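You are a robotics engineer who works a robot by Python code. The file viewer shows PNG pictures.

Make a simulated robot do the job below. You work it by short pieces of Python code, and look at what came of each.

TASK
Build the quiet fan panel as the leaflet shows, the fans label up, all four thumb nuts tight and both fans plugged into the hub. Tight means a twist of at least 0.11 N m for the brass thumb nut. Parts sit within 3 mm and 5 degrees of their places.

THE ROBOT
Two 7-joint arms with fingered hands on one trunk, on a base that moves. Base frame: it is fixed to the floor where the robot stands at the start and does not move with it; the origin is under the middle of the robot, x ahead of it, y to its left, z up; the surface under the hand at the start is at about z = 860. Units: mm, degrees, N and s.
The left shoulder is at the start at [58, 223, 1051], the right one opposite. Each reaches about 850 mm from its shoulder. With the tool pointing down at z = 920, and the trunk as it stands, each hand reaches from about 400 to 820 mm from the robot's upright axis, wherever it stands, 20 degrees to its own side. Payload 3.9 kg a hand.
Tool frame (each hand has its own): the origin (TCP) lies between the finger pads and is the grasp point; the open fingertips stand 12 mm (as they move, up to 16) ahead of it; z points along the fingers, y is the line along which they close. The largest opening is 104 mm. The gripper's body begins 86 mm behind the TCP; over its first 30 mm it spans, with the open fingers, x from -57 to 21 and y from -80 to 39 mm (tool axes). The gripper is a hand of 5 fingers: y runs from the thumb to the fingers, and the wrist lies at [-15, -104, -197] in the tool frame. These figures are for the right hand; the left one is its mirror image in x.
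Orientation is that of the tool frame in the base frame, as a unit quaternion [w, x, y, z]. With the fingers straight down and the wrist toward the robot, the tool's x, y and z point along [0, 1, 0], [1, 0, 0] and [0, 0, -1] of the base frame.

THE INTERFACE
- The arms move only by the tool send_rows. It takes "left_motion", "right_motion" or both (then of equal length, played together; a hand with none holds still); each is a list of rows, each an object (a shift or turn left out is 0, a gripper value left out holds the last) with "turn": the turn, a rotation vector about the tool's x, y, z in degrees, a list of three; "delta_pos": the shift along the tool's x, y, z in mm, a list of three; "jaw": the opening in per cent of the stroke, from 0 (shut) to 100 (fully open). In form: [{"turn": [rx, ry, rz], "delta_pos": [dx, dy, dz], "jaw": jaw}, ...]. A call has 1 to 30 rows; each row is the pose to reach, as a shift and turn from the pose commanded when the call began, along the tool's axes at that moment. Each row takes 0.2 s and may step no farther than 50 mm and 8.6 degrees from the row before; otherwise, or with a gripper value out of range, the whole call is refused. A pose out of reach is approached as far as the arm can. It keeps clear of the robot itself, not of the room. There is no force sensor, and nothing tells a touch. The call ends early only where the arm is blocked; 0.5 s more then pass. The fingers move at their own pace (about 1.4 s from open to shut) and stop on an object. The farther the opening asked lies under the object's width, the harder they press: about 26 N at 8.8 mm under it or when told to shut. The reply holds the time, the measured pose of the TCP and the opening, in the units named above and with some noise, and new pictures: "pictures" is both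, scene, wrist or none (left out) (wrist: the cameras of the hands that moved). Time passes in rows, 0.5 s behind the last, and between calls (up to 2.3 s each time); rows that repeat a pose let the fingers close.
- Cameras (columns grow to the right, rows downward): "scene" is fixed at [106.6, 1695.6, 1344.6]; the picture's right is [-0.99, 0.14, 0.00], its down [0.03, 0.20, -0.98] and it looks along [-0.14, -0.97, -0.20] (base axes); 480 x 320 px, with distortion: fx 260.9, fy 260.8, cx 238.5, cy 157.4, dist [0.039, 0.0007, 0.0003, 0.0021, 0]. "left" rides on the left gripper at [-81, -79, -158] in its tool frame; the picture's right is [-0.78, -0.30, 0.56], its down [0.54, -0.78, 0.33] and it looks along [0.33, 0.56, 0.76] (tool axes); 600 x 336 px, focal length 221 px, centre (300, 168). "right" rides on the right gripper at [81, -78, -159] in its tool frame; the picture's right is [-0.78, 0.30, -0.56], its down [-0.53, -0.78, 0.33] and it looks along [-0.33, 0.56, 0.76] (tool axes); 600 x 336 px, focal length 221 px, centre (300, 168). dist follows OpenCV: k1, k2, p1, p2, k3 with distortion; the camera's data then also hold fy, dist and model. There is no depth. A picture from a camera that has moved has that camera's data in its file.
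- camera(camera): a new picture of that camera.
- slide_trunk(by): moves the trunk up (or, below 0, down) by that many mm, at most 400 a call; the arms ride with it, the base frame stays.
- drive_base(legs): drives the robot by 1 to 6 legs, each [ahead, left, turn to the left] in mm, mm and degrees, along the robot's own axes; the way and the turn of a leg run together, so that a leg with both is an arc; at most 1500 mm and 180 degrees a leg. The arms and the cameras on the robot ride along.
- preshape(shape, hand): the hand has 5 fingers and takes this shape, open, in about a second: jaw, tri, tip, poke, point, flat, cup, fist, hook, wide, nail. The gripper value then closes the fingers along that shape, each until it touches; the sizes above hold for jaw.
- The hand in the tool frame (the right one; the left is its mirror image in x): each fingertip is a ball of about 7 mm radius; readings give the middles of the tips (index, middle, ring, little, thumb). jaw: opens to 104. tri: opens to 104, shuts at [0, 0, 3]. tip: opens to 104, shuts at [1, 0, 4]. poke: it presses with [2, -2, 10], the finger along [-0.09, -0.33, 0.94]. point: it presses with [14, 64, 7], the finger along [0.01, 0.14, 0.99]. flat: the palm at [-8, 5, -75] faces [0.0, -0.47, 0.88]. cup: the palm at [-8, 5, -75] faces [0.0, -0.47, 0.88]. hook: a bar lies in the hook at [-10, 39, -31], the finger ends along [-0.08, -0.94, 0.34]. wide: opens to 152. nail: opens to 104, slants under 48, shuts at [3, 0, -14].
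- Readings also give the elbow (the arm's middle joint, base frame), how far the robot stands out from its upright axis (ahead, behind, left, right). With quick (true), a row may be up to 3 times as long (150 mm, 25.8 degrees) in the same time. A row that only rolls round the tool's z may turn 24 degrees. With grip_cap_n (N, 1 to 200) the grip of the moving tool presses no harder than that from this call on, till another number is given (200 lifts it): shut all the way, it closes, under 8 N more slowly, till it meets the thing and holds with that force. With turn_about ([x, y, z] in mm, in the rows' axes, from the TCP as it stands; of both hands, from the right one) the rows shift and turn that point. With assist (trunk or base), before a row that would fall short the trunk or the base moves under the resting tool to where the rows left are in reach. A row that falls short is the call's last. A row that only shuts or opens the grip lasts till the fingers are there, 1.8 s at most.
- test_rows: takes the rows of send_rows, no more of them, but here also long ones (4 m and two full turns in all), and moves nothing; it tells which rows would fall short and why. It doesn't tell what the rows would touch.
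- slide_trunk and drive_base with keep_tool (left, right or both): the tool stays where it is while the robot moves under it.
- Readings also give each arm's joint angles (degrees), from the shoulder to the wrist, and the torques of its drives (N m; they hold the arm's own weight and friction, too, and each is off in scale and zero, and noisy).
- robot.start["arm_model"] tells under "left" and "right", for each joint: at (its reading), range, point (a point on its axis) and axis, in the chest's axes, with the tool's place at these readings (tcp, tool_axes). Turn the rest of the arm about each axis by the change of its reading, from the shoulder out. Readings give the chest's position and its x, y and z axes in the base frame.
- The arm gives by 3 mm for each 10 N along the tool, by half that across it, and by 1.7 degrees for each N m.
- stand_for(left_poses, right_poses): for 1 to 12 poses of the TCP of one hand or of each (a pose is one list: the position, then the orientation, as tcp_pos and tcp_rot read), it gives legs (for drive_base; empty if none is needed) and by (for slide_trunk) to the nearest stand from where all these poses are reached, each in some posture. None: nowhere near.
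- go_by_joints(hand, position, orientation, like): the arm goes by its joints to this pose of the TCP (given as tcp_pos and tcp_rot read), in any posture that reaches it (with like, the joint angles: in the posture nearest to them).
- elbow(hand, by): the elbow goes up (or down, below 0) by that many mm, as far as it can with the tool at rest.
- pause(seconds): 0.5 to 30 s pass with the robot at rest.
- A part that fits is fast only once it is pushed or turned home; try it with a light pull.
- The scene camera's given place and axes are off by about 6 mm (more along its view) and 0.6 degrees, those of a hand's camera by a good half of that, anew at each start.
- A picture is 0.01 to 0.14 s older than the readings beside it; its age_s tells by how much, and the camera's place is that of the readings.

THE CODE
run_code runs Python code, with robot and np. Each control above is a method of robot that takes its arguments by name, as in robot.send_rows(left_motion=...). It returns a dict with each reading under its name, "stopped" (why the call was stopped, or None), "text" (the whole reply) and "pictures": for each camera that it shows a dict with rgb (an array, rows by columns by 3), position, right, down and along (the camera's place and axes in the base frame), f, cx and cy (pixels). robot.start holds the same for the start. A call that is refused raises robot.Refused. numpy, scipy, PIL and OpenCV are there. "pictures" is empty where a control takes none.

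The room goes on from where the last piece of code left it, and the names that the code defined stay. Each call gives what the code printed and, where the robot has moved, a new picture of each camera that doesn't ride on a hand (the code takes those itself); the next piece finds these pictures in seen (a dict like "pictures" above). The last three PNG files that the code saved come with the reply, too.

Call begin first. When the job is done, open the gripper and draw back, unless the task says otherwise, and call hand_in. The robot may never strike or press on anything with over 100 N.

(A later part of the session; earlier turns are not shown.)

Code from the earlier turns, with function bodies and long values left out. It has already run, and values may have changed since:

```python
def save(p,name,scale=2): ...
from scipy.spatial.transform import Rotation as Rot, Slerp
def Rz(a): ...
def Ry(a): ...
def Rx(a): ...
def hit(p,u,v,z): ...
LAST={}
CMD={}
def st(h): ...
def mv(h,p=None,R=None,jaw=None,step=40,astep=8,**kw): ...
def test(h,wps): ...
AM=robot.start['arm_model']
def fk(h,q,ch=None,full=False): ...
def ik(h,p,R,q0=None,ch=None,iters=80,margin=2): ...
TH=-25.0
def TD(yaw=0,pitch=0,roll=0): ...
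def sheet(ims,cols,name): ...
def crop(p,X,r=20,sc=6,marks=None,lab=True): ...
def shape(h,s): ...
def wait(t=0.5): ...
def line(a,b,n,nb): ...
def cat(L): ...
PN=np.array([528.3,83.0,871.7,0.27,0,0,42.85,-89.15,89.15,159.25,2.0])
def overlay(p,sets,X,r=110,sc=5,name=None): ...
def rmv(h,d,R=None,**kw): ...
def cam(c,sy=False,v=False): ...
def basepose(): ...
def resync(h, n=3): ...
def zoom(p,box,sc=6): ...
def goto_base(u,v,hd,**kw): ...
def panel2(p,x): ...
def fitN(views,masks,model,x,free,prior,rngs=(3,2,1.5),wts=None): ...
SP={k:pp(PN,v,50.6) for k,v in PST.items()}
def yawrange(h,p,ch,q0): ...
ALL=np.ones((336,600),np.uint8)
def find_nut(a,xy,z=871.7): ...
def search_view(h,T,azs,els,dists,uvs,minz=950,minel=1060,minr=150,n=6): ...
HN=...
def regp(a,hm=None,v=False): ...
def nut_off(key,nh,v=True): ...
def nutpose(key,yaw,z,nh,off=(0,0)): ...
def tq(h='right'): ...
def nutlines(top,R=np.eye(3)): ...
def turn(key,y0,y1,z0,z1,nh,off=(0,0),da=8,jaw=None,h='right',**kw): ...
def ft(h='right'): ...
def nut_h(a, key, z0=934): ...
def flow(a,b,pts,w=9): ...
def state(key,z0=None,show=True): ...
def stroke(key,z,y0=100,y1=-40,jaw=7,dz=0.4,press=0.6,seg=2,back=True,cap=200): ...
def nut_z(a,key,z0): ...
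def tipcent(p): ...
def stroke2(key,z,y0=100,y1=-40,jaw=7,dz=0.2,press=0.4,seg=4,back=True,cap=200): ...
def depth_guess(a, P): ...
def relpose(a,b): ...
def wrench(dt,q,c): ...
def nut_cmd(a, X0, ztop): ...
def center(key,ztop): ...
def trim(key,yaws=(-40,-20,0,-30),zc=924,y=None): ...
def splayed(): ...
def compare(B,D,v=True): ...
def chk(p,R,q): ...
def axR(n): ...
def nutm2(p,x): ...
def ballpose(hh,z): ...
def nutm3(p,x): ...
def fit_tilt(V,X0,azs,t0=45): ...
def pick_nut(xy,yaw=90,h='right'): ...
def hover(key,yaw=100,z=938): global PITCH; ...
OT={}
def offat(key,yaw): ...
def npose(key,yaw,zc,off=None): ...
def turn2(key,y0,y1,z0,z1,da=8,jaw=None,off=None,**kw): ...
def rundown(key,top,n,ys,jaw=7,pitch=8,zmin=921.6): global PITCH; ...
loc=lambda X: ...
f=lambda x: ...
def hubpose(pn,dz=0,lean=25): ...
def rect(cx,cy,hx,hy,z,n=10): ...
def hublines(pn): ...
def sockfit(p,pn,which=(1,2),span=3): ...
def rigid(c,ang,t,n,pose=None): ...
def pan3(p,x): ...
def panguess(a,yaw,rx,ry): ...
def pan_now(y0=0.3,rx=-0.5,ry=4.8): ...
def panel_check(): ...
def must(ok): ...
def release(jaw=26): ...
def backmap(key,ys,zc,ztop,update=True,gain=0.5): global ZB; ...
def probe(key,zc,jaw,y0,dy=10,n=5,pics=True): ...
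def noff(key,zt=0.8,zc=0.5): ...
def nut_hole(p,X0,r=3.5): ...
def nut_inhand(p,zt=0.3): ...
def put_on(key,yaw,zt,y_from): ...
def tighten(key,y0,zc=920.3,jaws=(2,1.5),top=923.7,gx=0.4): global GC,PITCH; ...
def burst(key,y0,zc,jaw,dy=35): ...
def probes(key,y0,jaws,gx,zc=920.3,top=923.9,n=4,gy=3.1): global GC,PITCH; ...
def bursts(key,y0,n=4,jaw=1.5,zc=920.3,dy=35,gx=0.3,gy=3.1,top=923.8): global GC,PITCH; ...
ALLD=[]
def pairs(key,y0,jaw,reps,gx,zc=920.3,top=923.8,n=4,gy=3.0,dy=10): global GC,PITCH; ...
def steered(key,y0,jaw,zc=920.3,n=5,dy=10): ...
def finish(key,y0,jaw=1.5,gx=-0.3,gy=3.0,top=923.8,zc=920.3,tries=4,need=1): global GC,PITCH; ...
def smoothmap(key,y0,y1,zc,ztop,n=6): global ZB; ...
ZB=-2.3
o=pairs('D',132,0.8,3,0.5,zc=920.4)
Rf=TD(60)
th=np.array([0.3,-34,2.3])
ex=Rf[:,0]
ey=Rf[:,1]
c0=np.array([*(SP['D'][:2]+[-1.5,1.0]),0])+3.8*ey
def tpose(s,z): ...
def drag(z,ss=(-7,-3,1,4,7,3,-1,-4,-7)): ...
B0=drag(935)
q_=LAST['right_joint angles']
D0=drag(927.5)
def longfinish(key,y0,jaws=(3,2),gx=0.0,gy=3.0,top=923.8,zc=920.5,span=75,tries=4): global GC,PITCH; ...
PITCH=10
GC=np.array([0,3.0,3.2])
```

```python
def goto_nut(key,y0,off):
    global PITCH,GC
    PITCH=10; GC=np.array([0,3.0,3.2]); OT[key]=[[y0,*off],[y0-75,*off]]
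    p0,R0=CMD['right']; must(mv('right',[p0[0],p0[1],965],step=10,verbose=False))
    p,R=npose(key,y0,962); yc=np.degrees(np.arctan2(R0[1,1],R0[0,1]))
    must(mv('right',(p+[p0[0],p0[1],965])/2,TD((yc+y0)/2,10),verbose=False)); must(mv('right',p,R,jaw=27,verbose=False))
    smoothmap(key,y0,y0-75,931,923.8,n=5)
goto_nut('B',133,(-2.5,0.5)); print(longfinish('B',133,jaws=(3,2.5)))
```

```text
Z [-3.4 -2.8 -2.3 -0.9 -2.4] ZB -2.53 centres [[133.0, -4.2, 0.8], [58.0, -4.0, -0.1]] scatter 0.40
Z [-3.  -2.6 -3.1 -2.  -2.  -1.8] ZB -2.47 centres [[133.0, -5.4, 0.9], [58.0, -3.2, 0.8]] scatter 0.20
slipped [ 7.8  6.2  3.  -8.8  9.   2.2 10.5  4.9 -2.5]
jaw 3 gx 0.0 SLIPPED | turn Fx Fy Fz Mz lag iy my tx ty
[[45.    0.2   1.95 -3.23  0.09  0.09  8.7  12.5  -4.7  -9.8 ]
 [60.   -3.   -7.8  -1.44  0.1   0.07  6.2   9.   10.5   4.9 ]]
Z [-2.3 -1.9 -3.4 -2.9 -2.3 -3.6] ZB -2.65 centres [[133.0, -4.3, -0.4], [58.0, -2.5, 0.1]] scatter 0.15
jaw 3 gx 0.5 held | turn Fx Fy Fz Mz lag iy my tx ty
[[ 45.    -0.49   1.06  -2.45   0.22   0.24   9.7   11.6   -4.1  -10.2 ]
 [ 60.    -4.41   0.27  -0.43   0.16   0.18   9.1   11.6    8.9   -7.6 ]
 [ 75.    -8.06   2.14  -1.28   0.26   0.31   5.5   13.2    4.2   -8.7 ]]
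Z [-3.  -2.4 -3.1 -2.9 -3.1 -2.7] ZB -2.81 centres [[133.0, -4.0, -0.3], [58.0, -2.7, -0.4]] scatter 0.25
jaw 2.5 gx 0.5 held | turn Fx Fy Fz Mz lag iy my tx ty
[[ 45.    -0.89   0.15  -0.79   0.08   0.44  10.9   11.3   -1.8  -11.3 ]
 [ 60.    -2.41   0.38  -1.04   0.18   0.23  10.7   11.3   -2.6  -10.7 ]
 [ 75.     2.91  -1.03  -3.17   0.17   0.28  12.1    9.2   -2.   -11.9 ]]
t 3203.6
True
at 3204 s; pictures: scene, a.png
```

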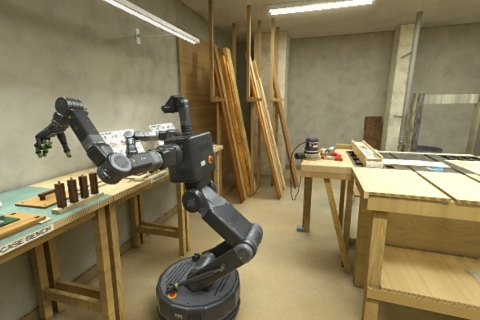

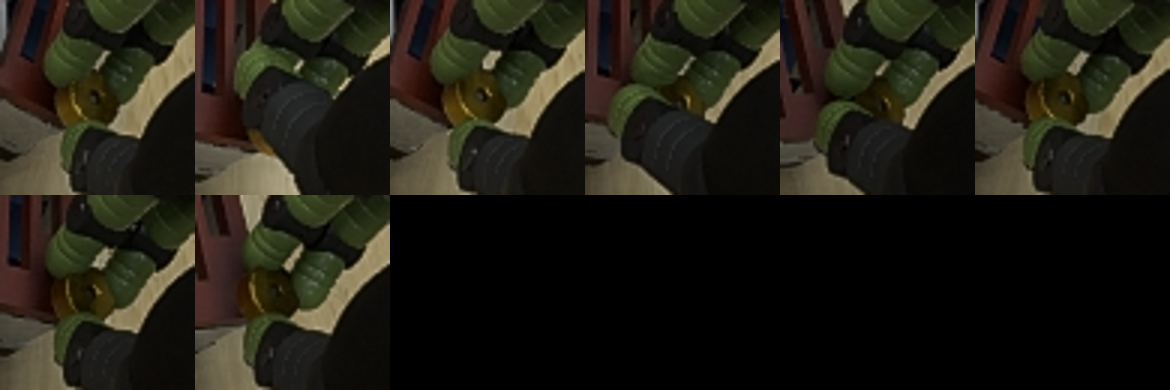

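```python
goto_nut('C',20,(-1.8,-0.5)); print(longfinish('C',20,jaws=(3,2.5),gx=0.4))
goto_nut('A',20,(-1.8,-0.5)); print(longfinish('A',20,jaws=(3,2.5),gx=0.4))
```

```text
Z [-1.9 -3.  -1.9 -3.  -3.5] ZB -2.70 centres [[20.0, -3.4, 0.5], [-55.0, -3.3, -2.3]] scatter 0.74
Z [-3.4 -2.7 -3.3 -2.9 -3.  -2.7] ZB -2.93 centres [[20.0, -2.5, -0.3], [-55.0, -3.4, -0.8]] scatter 0.67
jaw 3 gx 0.4 held | turn Fx Fy Fz Mz lag iy my tx ty
[[ 45.     2.87  -0.19  -2.2    0.16   0.16  14.2    7.3   -3.6   -9.1 ]
 [ 60.     1.31   1.67  -0.23   0.14   0.15  14.2   10.3    2.    -9.4 ]
 [ 75.    -1.69   1.26  -0.7    0.14   0.19  13.3    8.7    0.6  -10.8 ]]
Z [-3.4 -2.6 -2.  -1.7 -2.4 -2.5] ZB -2.58 centres [[20.0, -1.6, 0.1], [-55.0, -1.9, -1.0]] scatter 0.80
slipped [ 6.9  6.6  3.4 -8.6  8.7  3.3 12.3  3.9 -2.5]
jaw 2.5 gx 0.4 SLIPPED | turn Fx Fy Fz Mz lag iy my tx ty
[[ 45.    -3.18   0.56  -2.32   0.2    0.2    9.9   13.7   -3.7   -9.9 ]
 [ 60.     1.61   2.67  -0.2    0.3    0.3   11.    11.6   -2.1  -10.3 ]
 [ 75.    -3.83  -8.87  -3.32   0.16  -0.37   6.6    8.7   12.3    3.9 ]]
Z [-2.5 -1.5 -3.1 -2.4 -3.6 -2.8] ZB -2.62 centres [[20.0, -2.9, 0.3], [-55.0, -3.3, -0.8]] scatter 0.26
slipped [ 8.2  8.4  3.3 -9.9  8.5  2.5 12.   2.8 -2.2]
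jaw 2.5 gx 0.9 SLIPPED | turn Fx Fy Fz Mz lag iy my tx ty
[[45.    2.87  2.07 -1.06 -0.05  0.18 13.4   7.5  -5.5  -8.7 ]
 [60.   -4.03 -6.19 -3.52  0.14  0.09  8.4   8.5  12.    2.8 ]]
Z [-4.4 -3.  -3.1 -2.9 -3.9 -3. ] ZB -3.16 centres [[20.0, -3.3, 0.1], [-55.0, -2.5, 0.1]] scatter 0.54
slipped [ 9.4 14.   4.  -9.   3.6  1.9 -4.6 -7.   1.4]
jaw 2.5 gx 1.4 SLIPPED | turn Fx Fy Fz Mz lag iy my tx ty
[[45.    8.41  0.08  0.26  0.1  -0.06 14.    3.6  -4.6  -7.  ]]
t 3320.2
False
Z [-3.4 -3.6 -2.4 -2.6 -2.6] ZB -2.99 centres [[20.0, -3.6, 1.3], [-55.0, -3.7, -0.1]] scatter 0.28
Z [-1.9 -1.8 -3.  -3.2 -2.2 -2.3] ZB -2.57 centres [[20.0, -3.1, 1.1], [-55.0, -3.3, -0.1]] scatter 0.43
slipped [ 9.   6.8  4.6 -9.5 12.   4.  11.2  1.6 -1.9]
jaw 3 gx 0.4 SLIPPED | turn Fx Fy Fz Mz lag iy my tx ty
[[ 45.    -0.98   0.4   -0.53   0.21   0.12   8.3   12.4   -4.5  -10.8 ]
 [ 60.    -5.32  -4.46   1.38   0.02   0.02   6.8   12.    11.2    1.6 ]]
Z [-2.2 -2.1 -2.7 -3.1 -2.7 -4. ] ZB -2.74 centres [[20.0, -3.6, -1.1], [-55.0, -4.4, 2.2]] scatter 0.62
jaw 3 gx 0.9 held | turn Fx Fy Fz Mz lag iy my tx ty
[[ 45.     7.68  -2.12  -0.27   0.11   0.18  13.1    8.5   -1.1   -9.9 ]
 [ 60.     6.22  -1.82   0.     0.2    0.27  14.2    8.2    2.9  -11.  ]
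 [ 75.     3.62  -4.94  -0.3    0.23   0.2   13.2   10.4    0.9   -9.8 ]]
Z [-2.9 -3.4 -3.  -2.6 -4.6 -3.6] ZB -3.17 centres [[20.0, -4.0, 1.2], [-55.0, -4.0, 0.0]] scatter 0.12
slipped [ 7.5  7.1  2.5 -8.1 10.1  3.3 11.2  4.  -2.8]
jaw 2.5 gx 0.9 SLIPPED | turn Fx Fy Fz Mz lag iy my tx ty
[[ 45.    -1.74  -1.18  -1.4    0.15   0.27  10.4   12.7   -5.1  -10.6 ]
 [ 60.    -4.88  -8.77  -0.29   0.06  -0.26   7.1   10.1   11.2    4.  ]]
Z [-3.2 -2.5 -3.2 -2.7 -3.5 -3.1] ZB -3.07 centres [[20.0, -4.9, 0.1], [-55.0, -4.2, -0.6]] scatter 0.65
slipped [ 7.1  6.9  3.2 -7.6 10.3  4.  13.1  2.6 -3.2]
jaw 2.5 gx 1.4 SLIPPED | turn Fx Fy Fz Mz lag iy my tx ty
[[ 45.    -2.14  -0.36  -1.21   0.15   0.13  11.    11.5   -3.   -10.9 ]
 [ 60.    -9.01  -9.01  -0.47   0.09  -0.08   6.9   10.3   13.1    2.6 ]]
t 3434.1
False
at 3434 s; pictures: scene, a.png
```

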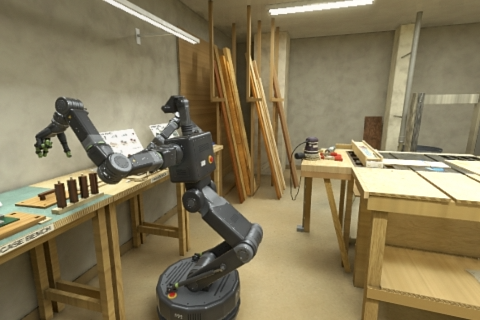

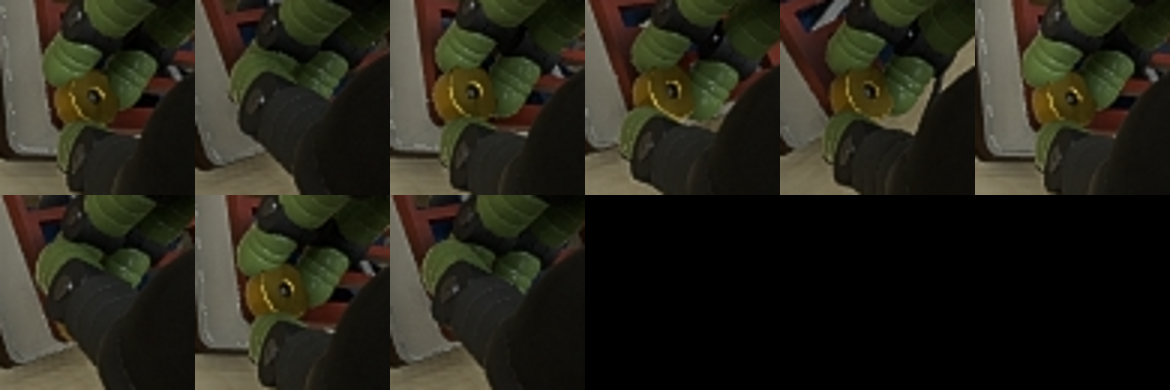

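```python
print(longfinish('A',10,jaws=(2.5,),gx=0.6,span=45))
goto_nut('C',10,(-3,0)); print(longfinish('C',10,jaws=(2.5,),gx=0.4,span=45))
must(rmv('right',[0,0,50],step=10,verbose=False)); resync('right',4); x,a,b,c=panel_check()
```

```text
Z [-3.9 -4.  -2.8 -2.8 -2.7 -3.2] ZB -3.18 centres [[10.0, -3.5, -0.7], [-35.0, -5.5, 0.6]] scatter 0.58
jaw 2.5 gx 0.6 held | turn Fx Fy Fz Mz lag iy my tx ty
[[ 15.    -2.55  -1.33  -4.22  -0.06  -0.04  11.5   13.4   -2.4  -10.4 ]
 [ 30.    -1.87   0.5   -2.91   0.12   0.22  10.    14.3   -5.1   -9.9 ]
 [ 45.    -1.91  -0.07  -4.6    0.21   0.42  11.8   13.3   -4.4   -7.8 ]]
t 3457.3
True
Z [-4.6 -4.4 -5.9 -5.  -4.4] ZB -4.36 centres [[10.0, -3.7, 0.4], [-65.0, -3.7, -1.3]] scatter 0.47
Z [-3.1 -3.1 -4.3 -2.9 -4.7 -3.8] ZB -3.86 centres [[10.0, -3.2, -1.0], [-35.0, -3.5, -1.6]] scatter 0.57
jaw 2.5 gx 0.4 held | turn Fx Fy Fz Mz lag iy my tx ty
[[ 15.    -4.18  -0.26  -2.81   0.02   0.08  10.1   13.3   -2.1   -9.1 ]
 [ 30.    -2.15   0.45  -0.5   -0.1    0.17  10.8   11.8   -2.7   -9.6 ]
 [ 45.    -0.69   0.81   2.4    0.16   0.37  13.8   12.8   -1.5  -10.5 ]]
t 3490.7
True
resync [ 2.51 -0.64 -4.09] [ 0.15 -0.42 -0.2 ]
pic 1453 tool [520.66 -10.23 988.99] -cmd [ 0.66 -0.23 -1.01] [0.28 0.3  0.01]
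pic 1454 tool [519.33 -39.26 979.35] -cmd [-0.67  0.74 -0.65] [ 0.25  0.09 -0.35]
pic 1455 tool [519.26 121.36 985.9 ] -cmd [-0.74  1.36  0.9 ] [ 0.07 -0.03 -0.3 ]
[528.56  83.7  870.85   0.28  -0.04   0.03  42.85 -89.15  89.15 159.25   2.  ] 0.17524870546847543
FL [438.64 242.51 858.8 ] BL [616.94 243.37 858.7 ] BR [618.47 -75.13 858.91] FR [440.17 -75.99 859.01]
at 3500 s; pictures: scene, a.png, b.png
```

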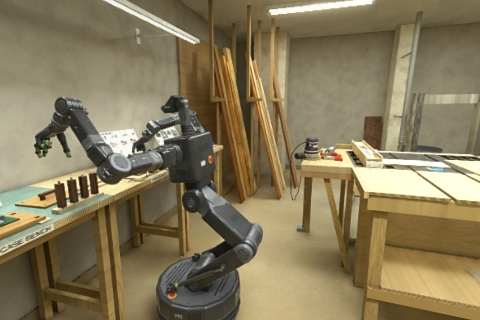

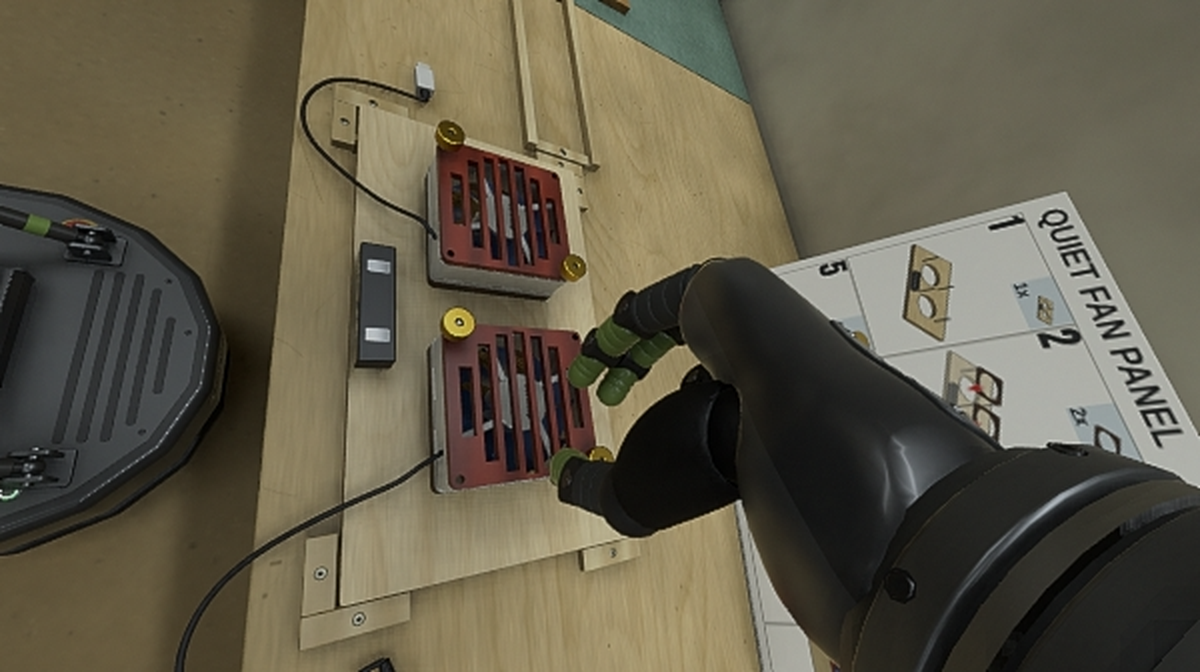

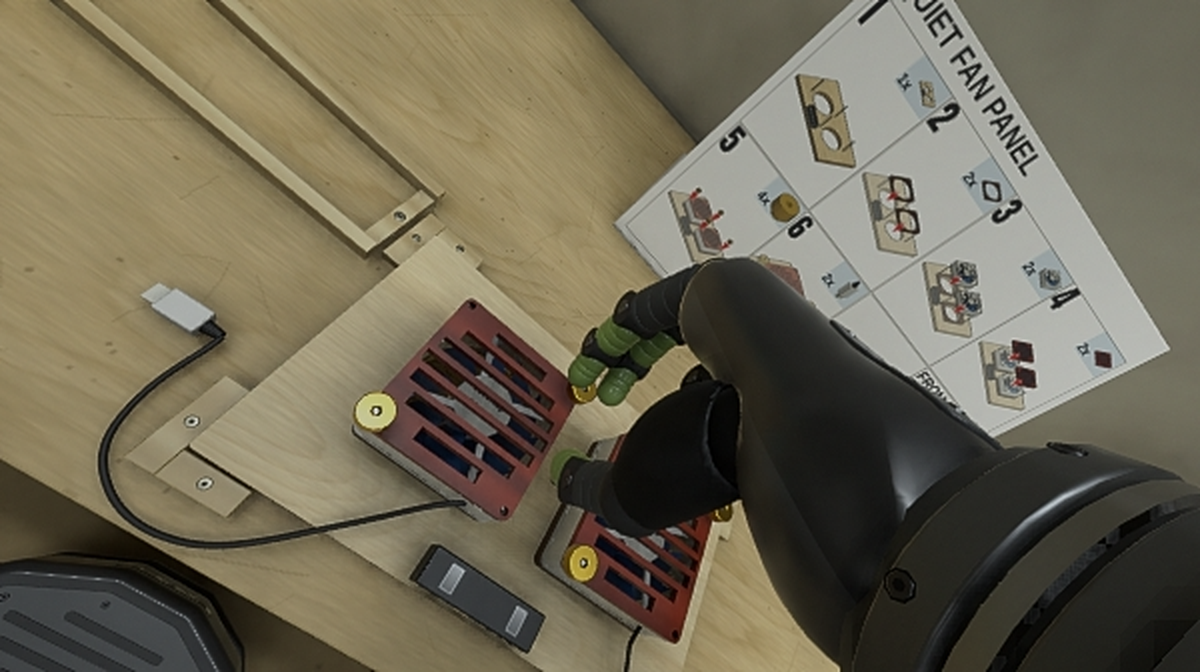

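```python
must(mv('right',[500,-40,985],TD(20),verbose=False)); shape('right','tip')
V=[]
for p_,y in (([490,-130,930],20),([495,-135,925],70),([500,-125,930],-30)):
    must(mv('right',p_,TD(y),jaw=36,verbose=False)); wait(0.5); V.append(cam('right',v=True))
X=np.array([468,-135,868.]); sheet([crop(p,X,35,7,[X]) for p in V],3,'a.png'); save(V[1],'b.png')
```

```text
tip 94.5 [[0.8, 58.1, 3.4], [-9.1, -3.7, -44.5], [-24.5, -7.0, -54.6], [-35.9, -9.1, -61.4], [1.3, -59.2, 2.0]]
pic 1456 tool [ 490.22 -129.11  929.36] -cmd [ 0.22  0.89 -0.64] [ 0.01  0.21 -0.17]
pic 1457 tool [ 496.72 -133.85  924.44] -cmd [ 1.72  1.15 -0.56] [ 0.26  0.06 -0.09]
pic 1458 tool [ 499.29 -124.4   931.38] -cmd [-0.71  0.6   1.38] [ 0.26 -0.11 -0.24]
at 3512 s; pictures: scene, a.png, b.png
```

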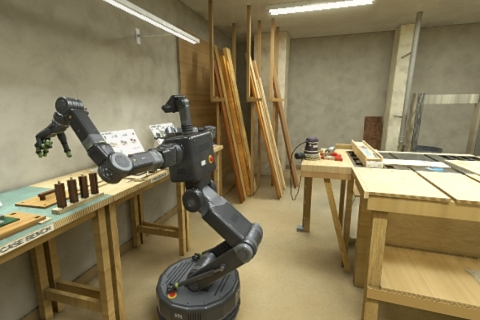

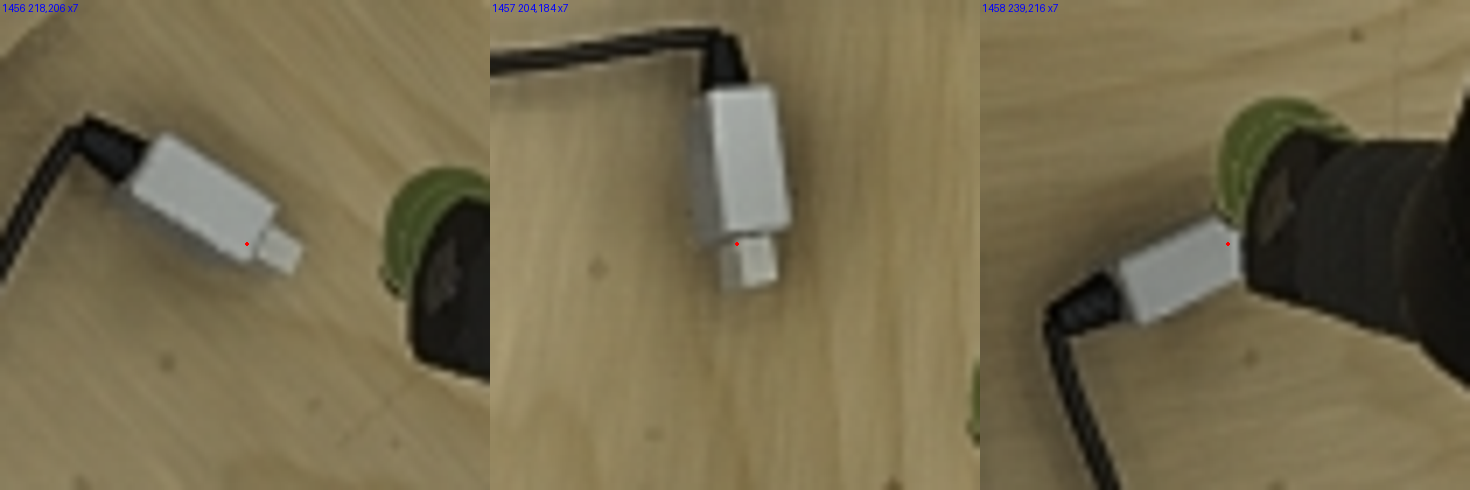

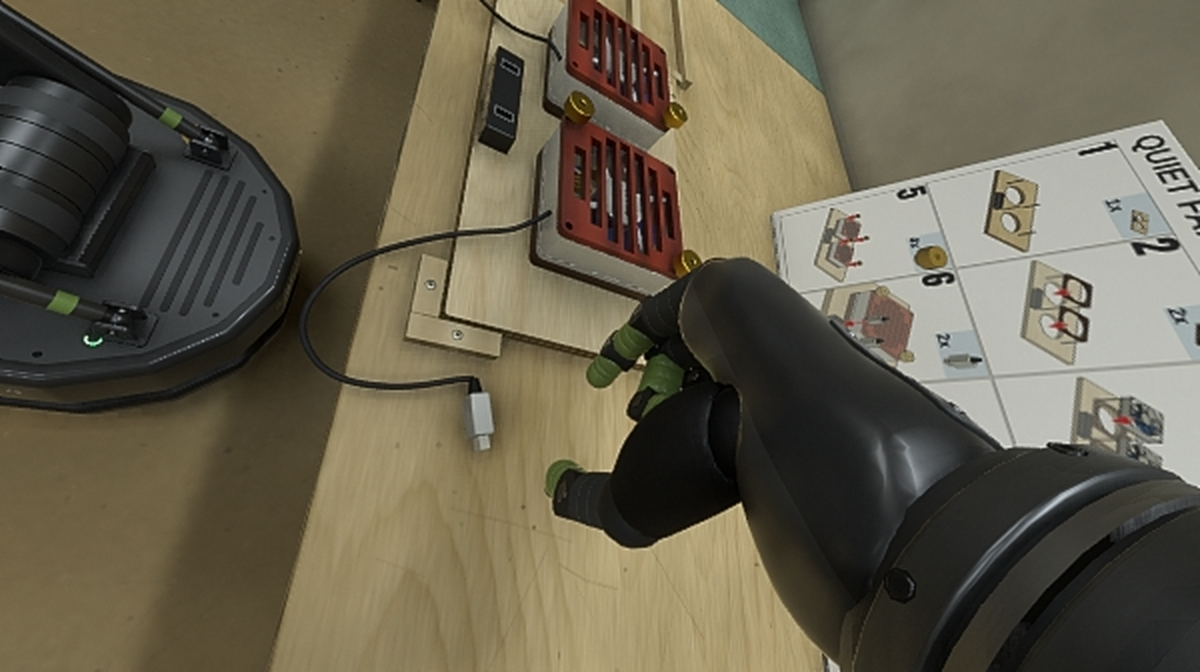

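```python
for i in range(3): print(V[i]['id'],V[i]['position'],V[i]['along'],V[i]['tool'])
save(V[2],'a.png',2)
sheet([crop(V[i],np.array([471,-126,867.]),r=35,sc=7) for i in range(3)],3,'b.png')
```

```text
1456 [ 393.07  -79.16 1091.68] [ 0.63 -0.13 -0.77] (array([ 490.22, -129.11,  929.36]), array([[-0.34,  0.94, -0.  ],
       [ 0.94,  0.34,  0.  ],
       [ 0.  , -0.  , -1.  ]]))
1457 [ 395.84 -177.47 1086.3 ] [ 0.5   0.41 -0.76] (array([ 496.72, -133.85,  924.44]), array([[-0.94,  0.34, -0.  ],
       [ 0.34,  0.94,  0.  ],
       [ 0.  ,  0.  , -1.  ]]))
1458 [ 474.58  -18.12 1093.79] [ 0.31 -0.56 -0.77] (array([ 499.29, -124.4 ,  931.38]), array([[ 0.5 ,  0.86,  0.  ],
       [ 0.86, -0.5 ,  0.  ],
       [ 0.  , -0.  , -1.  ]]))
at 3512 s; pictures: a.png, b.png
```

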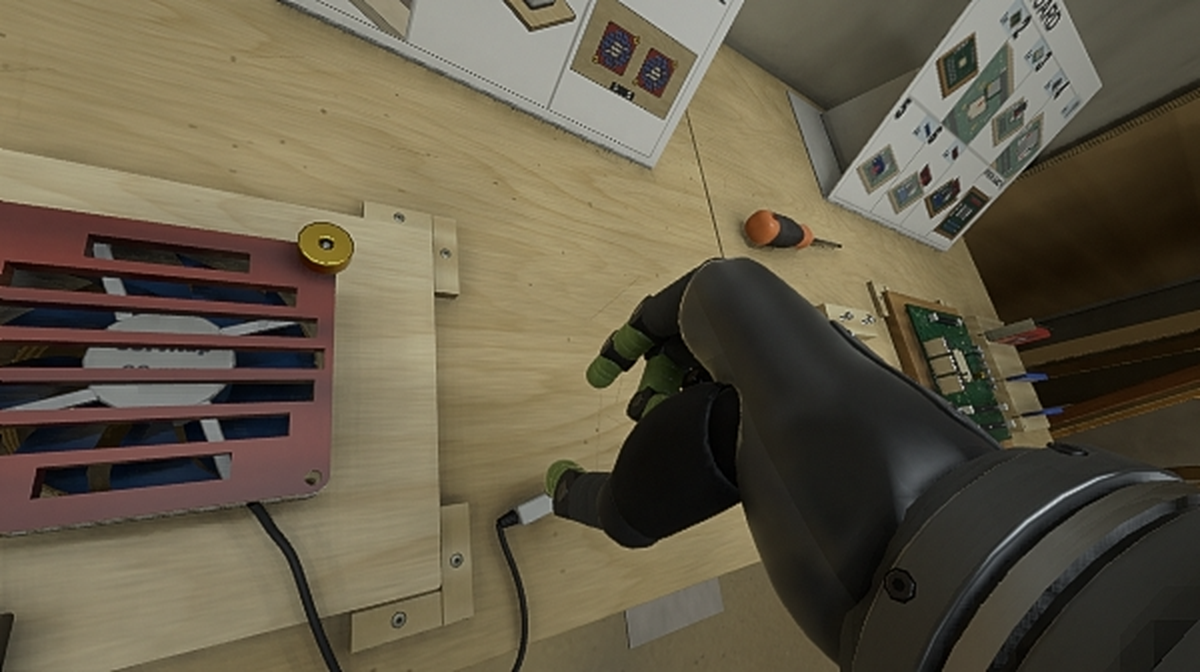

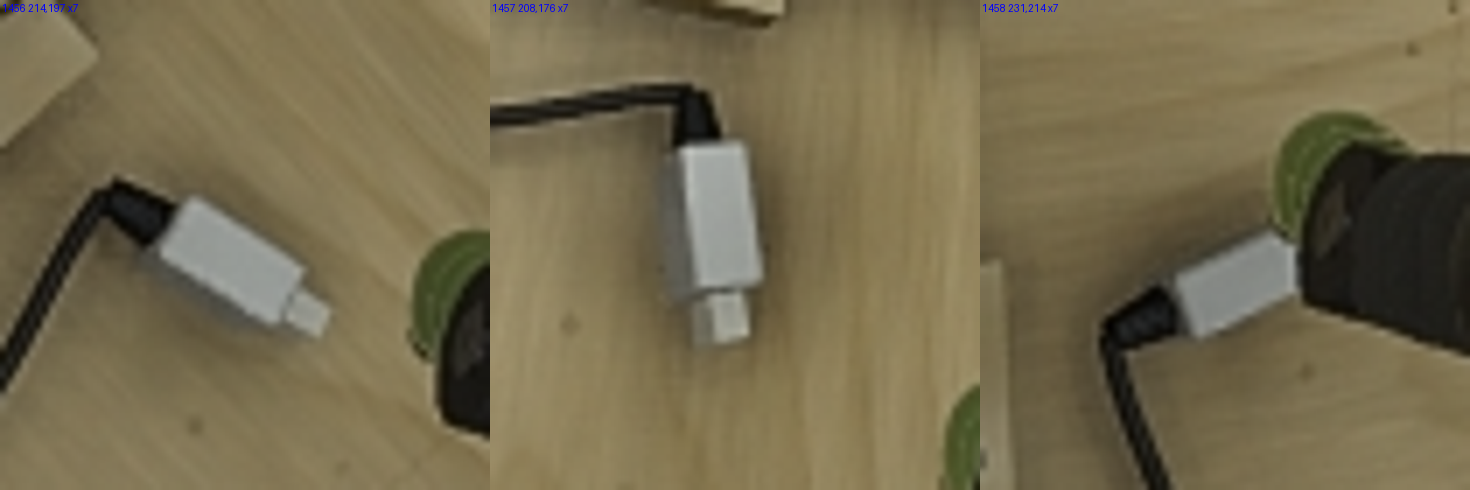

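```python
def boxedges(c,h,R,cp,n=6,skip=None,sil=False):
    L=[]
    for a in range(3):
        b,d=[(1,2),(0,2),(0,1)][a]
        for sb in(1,-1):
            for sd in(1,-1):
                m=c+R[:,b]*h[b]*sb+R[:,d]*h[d]*sd
                v1=((cp-m)@R[:,b])*sb>0; v2=((cp-m)@R[:,d])*sd>0
                if not(v1 or v2): continue
                if sil and v1 and v2: continue
                if skip and skip(a,b,sb,d,sd): continue
                L.append(line(m-R[:,a]*h[a]*0.7,m+R[:,a]*h[a]*0.7,max(3,int(h[a]*0.9)),[0,0,0]))
    return L
class PlugModel:
    # x: centre(3), rotvec(3, deg, applied in bench frame on R0), hL,hW,hT,nL,nW,nT
    def __init__(s,R0,x0,skipb=None,skipn=None): s.R0=R0; s.x0=np.array(x0,float); s.cache={}; s.sb=skipb; s.sn=skipn
    def R(s,x): return Rot.from_rotvec(np.radians(x[3:6])).as_matrix()@s.R0
    def spec(s,p):
        k=p['id']
        if k not in s.cache:
            x=s.x0;R=s.R(x);out=[]
            for part,(c,h) in enumerate(s.parts(x)):
                for a in range(3):
                    b,d=[(1,2),(0,2),(0,1)][a]
                    for sb in(1,-1):
                        for sd in(1,-1):
                            m=c+R[:,b]*h[b]*sb+R[:,d]*h[d]*sd; w=p['position']-m; w/=np.linalg.norm(w)
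                            v1=(w@R[:,b])*sb>0.05; v2=(w@R[:,d])*sd>0.05
                            if not(v1 or v2): continue
                            sg=[0,0,0]; sg[b]=sb; sg[d]=sd
                            if part==1 and sg[0]==-1: continue
                            f=(s.sb,s.sn)[part]
                            if f and f(sg): continue
                            out.append((part,a,sg,max(3,int(h[a]*0.9))))
            s.cache[k]=out
        return s.cache[k]
    def parts(s,x):
        R=s.R(x); return [(x[:3],x[6:9]),(x[:3]+R[:,0]*(x[6]+x[9]/2),np.array([x[9]/2,x[10]/2,x[11]/2]))]
    def __call__(s,p,x):
        R=s.R(x); P=s.parts(x); L=[]
        for part,a,sg,n in s.spec(p):
            c,h=P[part]; m=c+R@(h*sg)
            L.append(line(m-R[:,a]*h[a]*0.65,m+R[:,a]*h[a]*0.65,n,[0,0,0]))
        return cat(L)
R0=Rz(-88)@Rx(90)   # y (width) up
x=np.array([471,-126,866.7,0,0,0,10.25,7,4.5,7,10.5,5.])
M=PlugModel(R0,x,skipb=lambda sg:sg[1]==-1,skipn=lambda sg:sg[1]==-1)
xs=[]
for i in range(3):
    xi=fitN([V[i]],[ALL if i<2 else HN],M,x,[0,1,5],[5,5,10],rngs=(4,2.5,1.5)); xs.append(xi); print(xi[:6],fitN.med)
sheet([overlay(V[i],[(M(V[i],xs[i])[0],(255,0,0))],x[:3],r=30,sc=8) for i in range(3)],3,'b.png')
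```

```text
[ 466.   -124.27  866.7     0.      0.     11.89] 0.22799947256455583
[ 466.41 -123.86  866.7     0.      0.     12.78] 0.23599866783397616
[ 472.97 -124.67  866.7     0.      0.      9.25] 0.2254264600062587
at 3512 s; pictures: b.png
```

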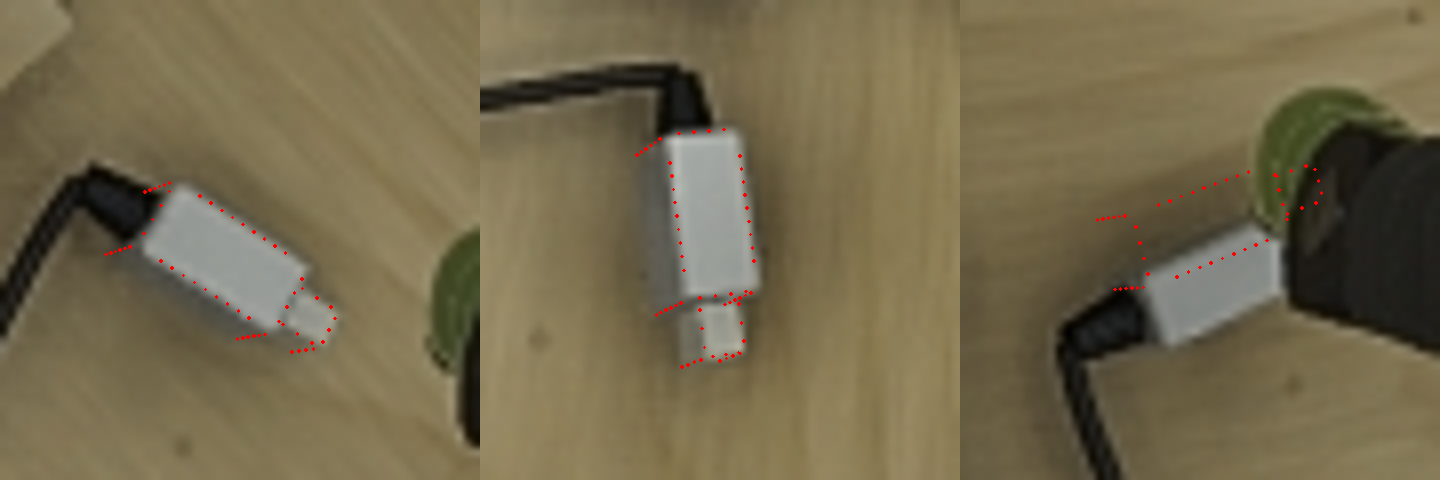

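```python
R0=Rz(-76)@Rx(90)
x=np.array([466.2,-124,866.7,0,0,0,10.25,7,4.5,7,10.5,5.])
M=PlugModel(R0,x,skipb=lambda sg:sg[1]==-1,skipn=lambda sg:sg[1]==-1)
xs=[]
for i in range(3):
    xi=fitN([V[i]],[ALL if i<2 else HN],M,x,[0,1,5,6,8,9,11],[2,2,5,1,1,1,1],rngs=(2.5,1.5,1.2)); xs.append(xi); print(xi,fitN.med)
xa=fitN(V[:3],[ALL,ALL,HN],M,x,[0,1,2,5,6,7,8,9,10,11],[2,2,2,5,1,1,1,1,1,1],rngs=(2.5,1.5,1.2)); print(xa,fitN.med)
sheet([overlay(V[i],[(M(V[i],xs[i])[0],(255,0,0))],x[:3],r=30,sc=8) for i in range(3)],3,'b.png')
```

```text
[ 465.94 -124.18  866.7     0.      0.      0.31   10.11    7.      4.66    7.59   10.5     4.68] 0.05541865684146833
[ 466.41 -123.87  866.7     0.      0.      0.96   10.08    7.      4.73    7.24   10.5     4.89] 0.09832699977336591
[ 465.11 -124.66  866.7     0.      0.      0.38    9.33    7.      3.99    7.1    10.5     7.98] 0.14490041735835554
[ 465.81 -124.19  867.79    0.      0.      1.09    9.97    7.1     4.6     7.31   10.57    4.91] 0.21769755007639424
at 3512 s; pictures: b.png
```

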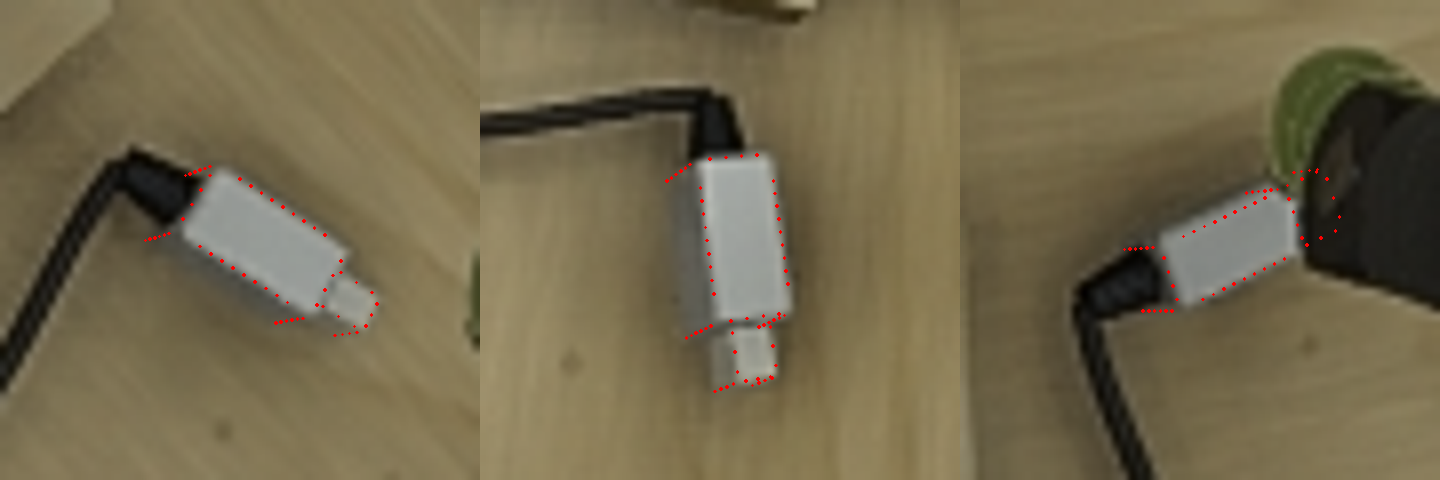

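```python
print(basepose(), LAST['right_joint angles'], AM['right']['range'])
print(LAST['right_fingertips'])
q0=np.array(LAST['right_joint angles'],float)
def TL(yaw,lean,pitch=0): # lean>0: index side (+x) down ; nose direction(down) in tool = x*sin+z*cos
    return TD(yaw,pitch)@Ry(-lean)
print(TL(0,45))
for du in (0,100,200):
  for dv in (0,100,200):
    for nm,p,R in (('pick',[450,-160,870],TL(0,45)),('ins45',[451,61,900],TL(-90,-45)),('ins60',[451,61,900],TL(-90,-60))):
        q,e=ik('right',np.array(p,float)+[du,-dv,0],R,q0,iters=150)
        pts=fk('right',q,full=True)[2]
        print(du,dv,nm,round(e,1),np.round(q),np.round(pts[3]-[du,-dv,0]))
```

```text
(np.float64(49.19192482295532), np.float64(239.97300792425116), 0.10000000000000142) [122.2, 76.5, -108.6, 125.1, 61.8, -83.7, 79.5] [[-66.0, 170.0], [-23.0, 147.0], [-147.0, 147.0], [2.0, 144.0], [-164.0, 164.0], [-115.0, 115.0], [-172.0, 172.0]]
[[0.4, 26.4, 4.3], [-8.9, -4.5, -47.2], [-24.5, -7.0, -54.6], [-35.9, -9.1, -61.4], [-0.4, -26.4, 2.9]]
[[ 0.    1.    0.  ]
 [ 0.71  0.   -0.71]
 [-0.71  0.   -0.71]]
0 0 pick 0.1 [ 107.   73. -116.  138.   27.  -97.   52.] [ 204. -289. 1094.]
0 0 ins45 77.5 [  82.   51.  -84.  142.   35. -113.  170.] [ 306. -224. 1028.]
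0 0 ins60 0.2 [  14.    5.  -43.  141.  -65. -111.  112.] [148.   7. 759.]
0 100 pick 0.0 [ 107.   91. -114.  131.   24.  -79.   36.] [ 106. -208. 1077.]
0 100 ins45 42.8 [  85.   63.  -88.  142.   35. -113.  170.] [ 257. -163. 1050.]
0 100 ins60 27.8 [  3.  -3. -17. 142. -58. -88. 103.] [ 90. 142. 755.]
0 200 pick 0.0 [ 109.  100. -113.  118.   28.  -62.   22.] [  55. -105. 1067.]
0 200 ins45 20.0 [  37.   71.  -37.  142.   21. -112.  152.] [164. -87. 990.]
0 200 ins60 31.7 [  34.   74.  -53.  142.   -5. -104.  170.] [150. -91. 995.]
100 0 pick 0.0 [ 108.   61. -115.  118.   32.  -88.   49.] [ 165. -259. 1106.]
100 0 ins45 40.7 [  88.   40.  -89.  124.   34. -113.  170.] [ 253. -177. 1042.]
100 0 ins60 43.3 [  67.   42.  -80.  129.    1. -113.  170.] [ 218. -184.  957.]
100 100 pick 0.0 [ 107.   74. -114.  112.   30.  -74.   37.] [  99. -191. 1094.]
100 100 ins45 6.0 [  87.   53.  -90.  128.   31. -113.  170.] [ 205. -128. 1047.]
100 100 ins60 7.9 [  67.   54.  -78.  131.    4. -113.  170.] [ 177. -132.  982.]
100 200 pick 0.0 [ 108.   82. -113.  100.   32.  -59.   25.] [  58. -101. 1087.]
100 200 ins45 0.1 [ 100.   69. -105.  127.   30.  -97.  166.] [ 130.  -78. 1086.]
100 200 ins60 0.1 [ 64.  71. -75. 131.   6. -97. 170.] [ 102.  -83. 1019.]
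200 0 pick 0.0 [ 106.   49. -114.   94.   37.  -77.   44.] [ 122. -214. 1111.]
200 0 ins45 0.1 [  91.   28.  -92.  100.   33. -112.  169.] [ 190. -116. 1050.]
200 0 ins60 2.5 [  77.   29.  -83.  105.    8. -113.  170.] [ 172. -123.  984.]
200 100 pick 0.0 [ 105.   58. -113.   88.   36.  -66.   34.] [  79. -150. 1102.]
200 100 ins45 0.1 [  97.   43. -100.  106.   35. -100.  168.] [ 146.  -90. 1080.]
200 100 ins60 0.2 [  77.   45.  -83.  110.    9. -103.  169.] [ 125.  -99. 1002.]
200 200 pick 0.0 [ 104.   64. -113.   76.   39.  -52.   23.] [  54.  -66. 1096.]
200 200 ins45 0.1 [  98.   57. -101.  105.   33.  -88.  160.] [  89.  -44. 1083.]
200 200 ins60 0.1 [ 82.  60. -89. 110.  12. -88. 170.] [  69.  -53. 1036.]
at 3512 s; pictures: none, as the robot has not moved
```

```python
s=cam('scene'); save(s,'a.png',3)
l=cam('left'); save(l,'b.png',2)
print({k:v for k,v in LAST.items() if 'stand' in k or 'out' in k or 'chest' in k}, TH)
print(LAST['text'][:1500])
```

```text
{'stands out': [499.0, 414.0, 605.0, 607.0], 'chest position': [154.2, 196.0, 1087.0], 'chest axes': [[0.8974, -0.4229, -0.126], [0.4262, 0.9046, -0.0005], [0.1142, -0.0532, 0.992]], "right joints allow a turn about the tool's z of": [110.0, -230.0], "left joints allow a turn about the tool's z of": [60.0, -30.0], 'right hand out of reach, approached as far as the arm can': 'row 1 (row 1: joint 4 at its end (1 is at the shoulder); short by 3.0 mm and 0.0 degrees)'} -25.0
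taken
at 3512 s; pictures: a.png, b.png
```

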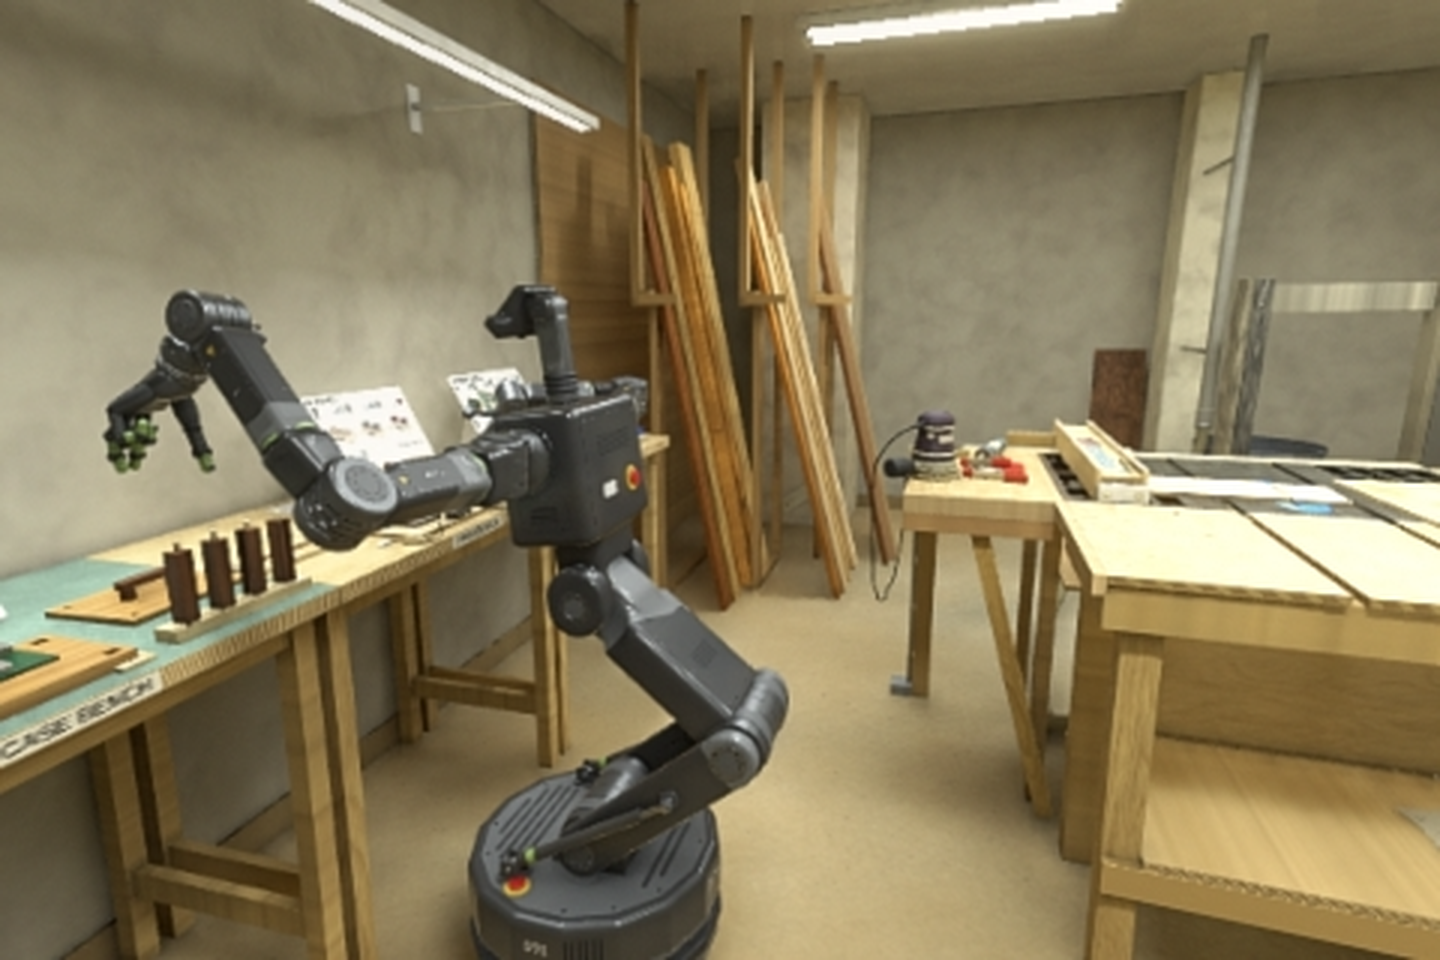

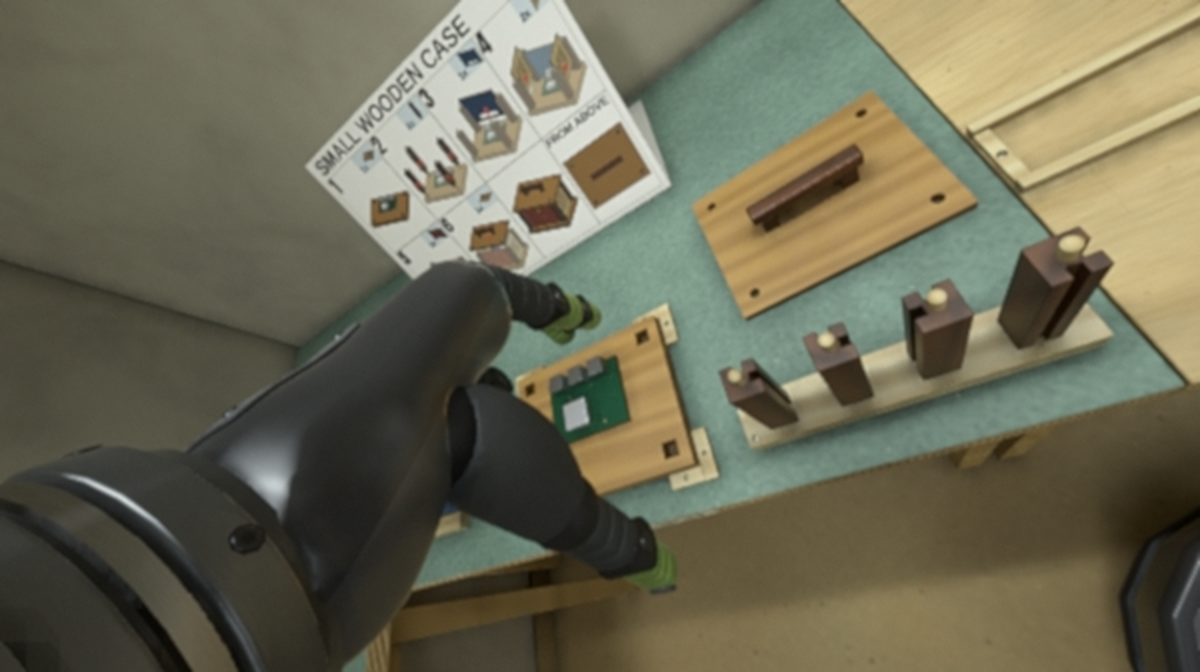

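```python
for z in (800,860,920): print(z,hit(s,1100/3,578/3,z),hit(s,1058/3,503/3,z),hit(s,905/3,490/3,z))
print('feet',hit(s,1062/3,858/3,0),hit(s,912/3,695/3,0),hit(s,1035/3,812/3,0))
```

```text
800 [-932.96 -131.88  800.  ] [-926.06 -805.63  800.  ] [-492.79 -848.15  800.  ]
860 [-898.47   56.92  860.  ] [-892.34 -542.6   860.  ] [-506.8  -580.44  860.  ]
920 [-863.99  245.72  920.  ] [-858.61 -279.58  920.  ] [-520.82 -312.72  920.  ]
feet [-947.91 -322.23    0.  ] [ -540.39 -1085.74     0.  ] [-899.87 -499.67    0.  ]
at 3512 s; pictures: none, as the robot has not moved
```

```python
must(mv('right',[500,-125,1010],TD(0)))
goto_base(-140,400,0)
st('right'); st('left')
print(test('right',[([520,-10,990],TD(60),None),([520,-40,980],TD(0),None),([520,120,985],TD(10),None),([470,-124,930],TD(15),None)]))
```

```text
right t 3513.9 pos [ 500.13 -124.39 1009.5 ] err [ 0.13  0.61 -0.5 ] aerr [0.32 0.07 0.09] gap 37.0 q [128.1, 81.4, -99.3, 117.7, 82.2, -76.6, 37.2]
base None [44.0, 423.5, -25.3] [-139.1   402.42    0.  ]
(np.float64(-139.10129121757362), np.float64(402.4165513266121), -0.3000000000000007) elbows [ -79.26  951.78 1098.2 ] [ -30.83 -141.16 1115.6 ]
right t 3516.1 pos [ 311.82   34.29 1010.1 ] err [0. 0. 0.] aerr [0. 0. 0.] gap 37.0 q [128.1, 81.2, -99.2, 117.6, 82.2, -76.9, 37.3]
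left t 3516.1 pos [ 228.09  938.86 1129.4 ] err [0. 0. 0.] aerr [0. 0. 0.] gap 103.0 q [102.2, 90.3, -45.8, 96.8, 85.8, -103.0, 13.1]
right hand would fall short: row 3, 4 (row 3: the arm is stretched; short by 12.0 mm and 3.0 degrees; another posture of the arm reaches the last pose; with assist the robot looks for a place from which the rows are in reach)
right fingertips at the last pose, as now bent (base frame): [[400.0, -317.0, 925.0], [369.0, -320.0, 976.0], [363.0, -336.0, 984.0], [359.0, -346.0, 991.0], [349.0, -308.0, 926.0]]
at 3516 s; pictures: scene
```

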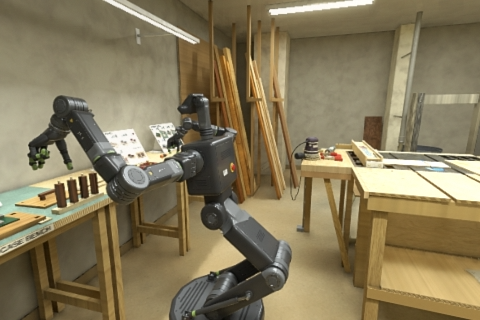

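```python
must(mv('right',[500,-20,985],TD(0))); resync('right',4); a=cam('right',v=True)
must(mv('right',[500,100,985],TD(-10),verbose=False)); b=cam('right',v=True)
must(mv('right',[480,-30,985],TD(35),verbose=False)); c=cam('right',v=True)
x=PN.copy(); x=fitN([a,b,c],[HN]*3,panel2,x,[0,1,2,3],[5,5,3,1],rngs=(8,5,3,1.5,1.2)); print(x,fitN.med); PNn=x
for p in (a,b,c): print(sockfit(p,PNn))
save(a,'a.png'); 
sheet([overlay(p,hublines(PNn),np.array([451,83,887.]),r=60,sc=4) for p in (a,b,c)],3,'b.png')
print(test('right',[([470,-124,930],TD(15),None),([466,-124,872],TL(15,20),None),([460,-150,872],TL(30,45),None),([440,-100,960],TL(0,20),None),([430,0,960],TL(-45,-15),None),([451,61,930],TL(-90,-45),None),([451,61,895],TL(-90,-45),None)]))
```

```text
right t 3518.3 pos [500.93 -21.29 982.6 ] err [ 0.93 -1.29 -2.4 ] aerr [ 0.03  0.25 -0.16] gap 37.0 q [112.8, 55.9, -97.0, 69.2, 87.4, -62.7, 14.5]
resync [ 1.1  -0.11 -1.49] [ 0.05  0.21 -0.17]
pic 1461 tool [501.34 -19.05 982.14] -cmd [ 0.24  1.06 -1.37] [ 0.11 -0.02  0.02]
pic 1462 tool [500.51 101.   986.32] -cmd [0.51 1.   1.32] [ 0.14 -0.3   0.36]
pic 1463 tool [479.4  -32.56 985.46] -cmd [-0.6  -2.56  0.46] [ 0.2  -0.05  0.25]
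[529.57  84.34 869.55   0.21   0.     0.    42.85 -89.15  89.15 159.25   2.  ] 0.3080954447095032
(array([-0.14,  0.28]), np.float64(21.751948348149583))
(array([ 0.24, -1.2 ]), np.float64(17.173996365437077))
(array([-0.04, -1.92]), np.float64(16.358797380158677))
every row is in reach
right fingertips at the last pose, as now bent (base frame): [[426.0, -161.0, 893.0], [400.0, -116.0, 923.0], [386.0, -106.0, 917.0], [375.0, -99.0, 914.0], [447.0, -113.0, 894.0]]
at 3524 s; pictures: scene, a.png, b.png
```

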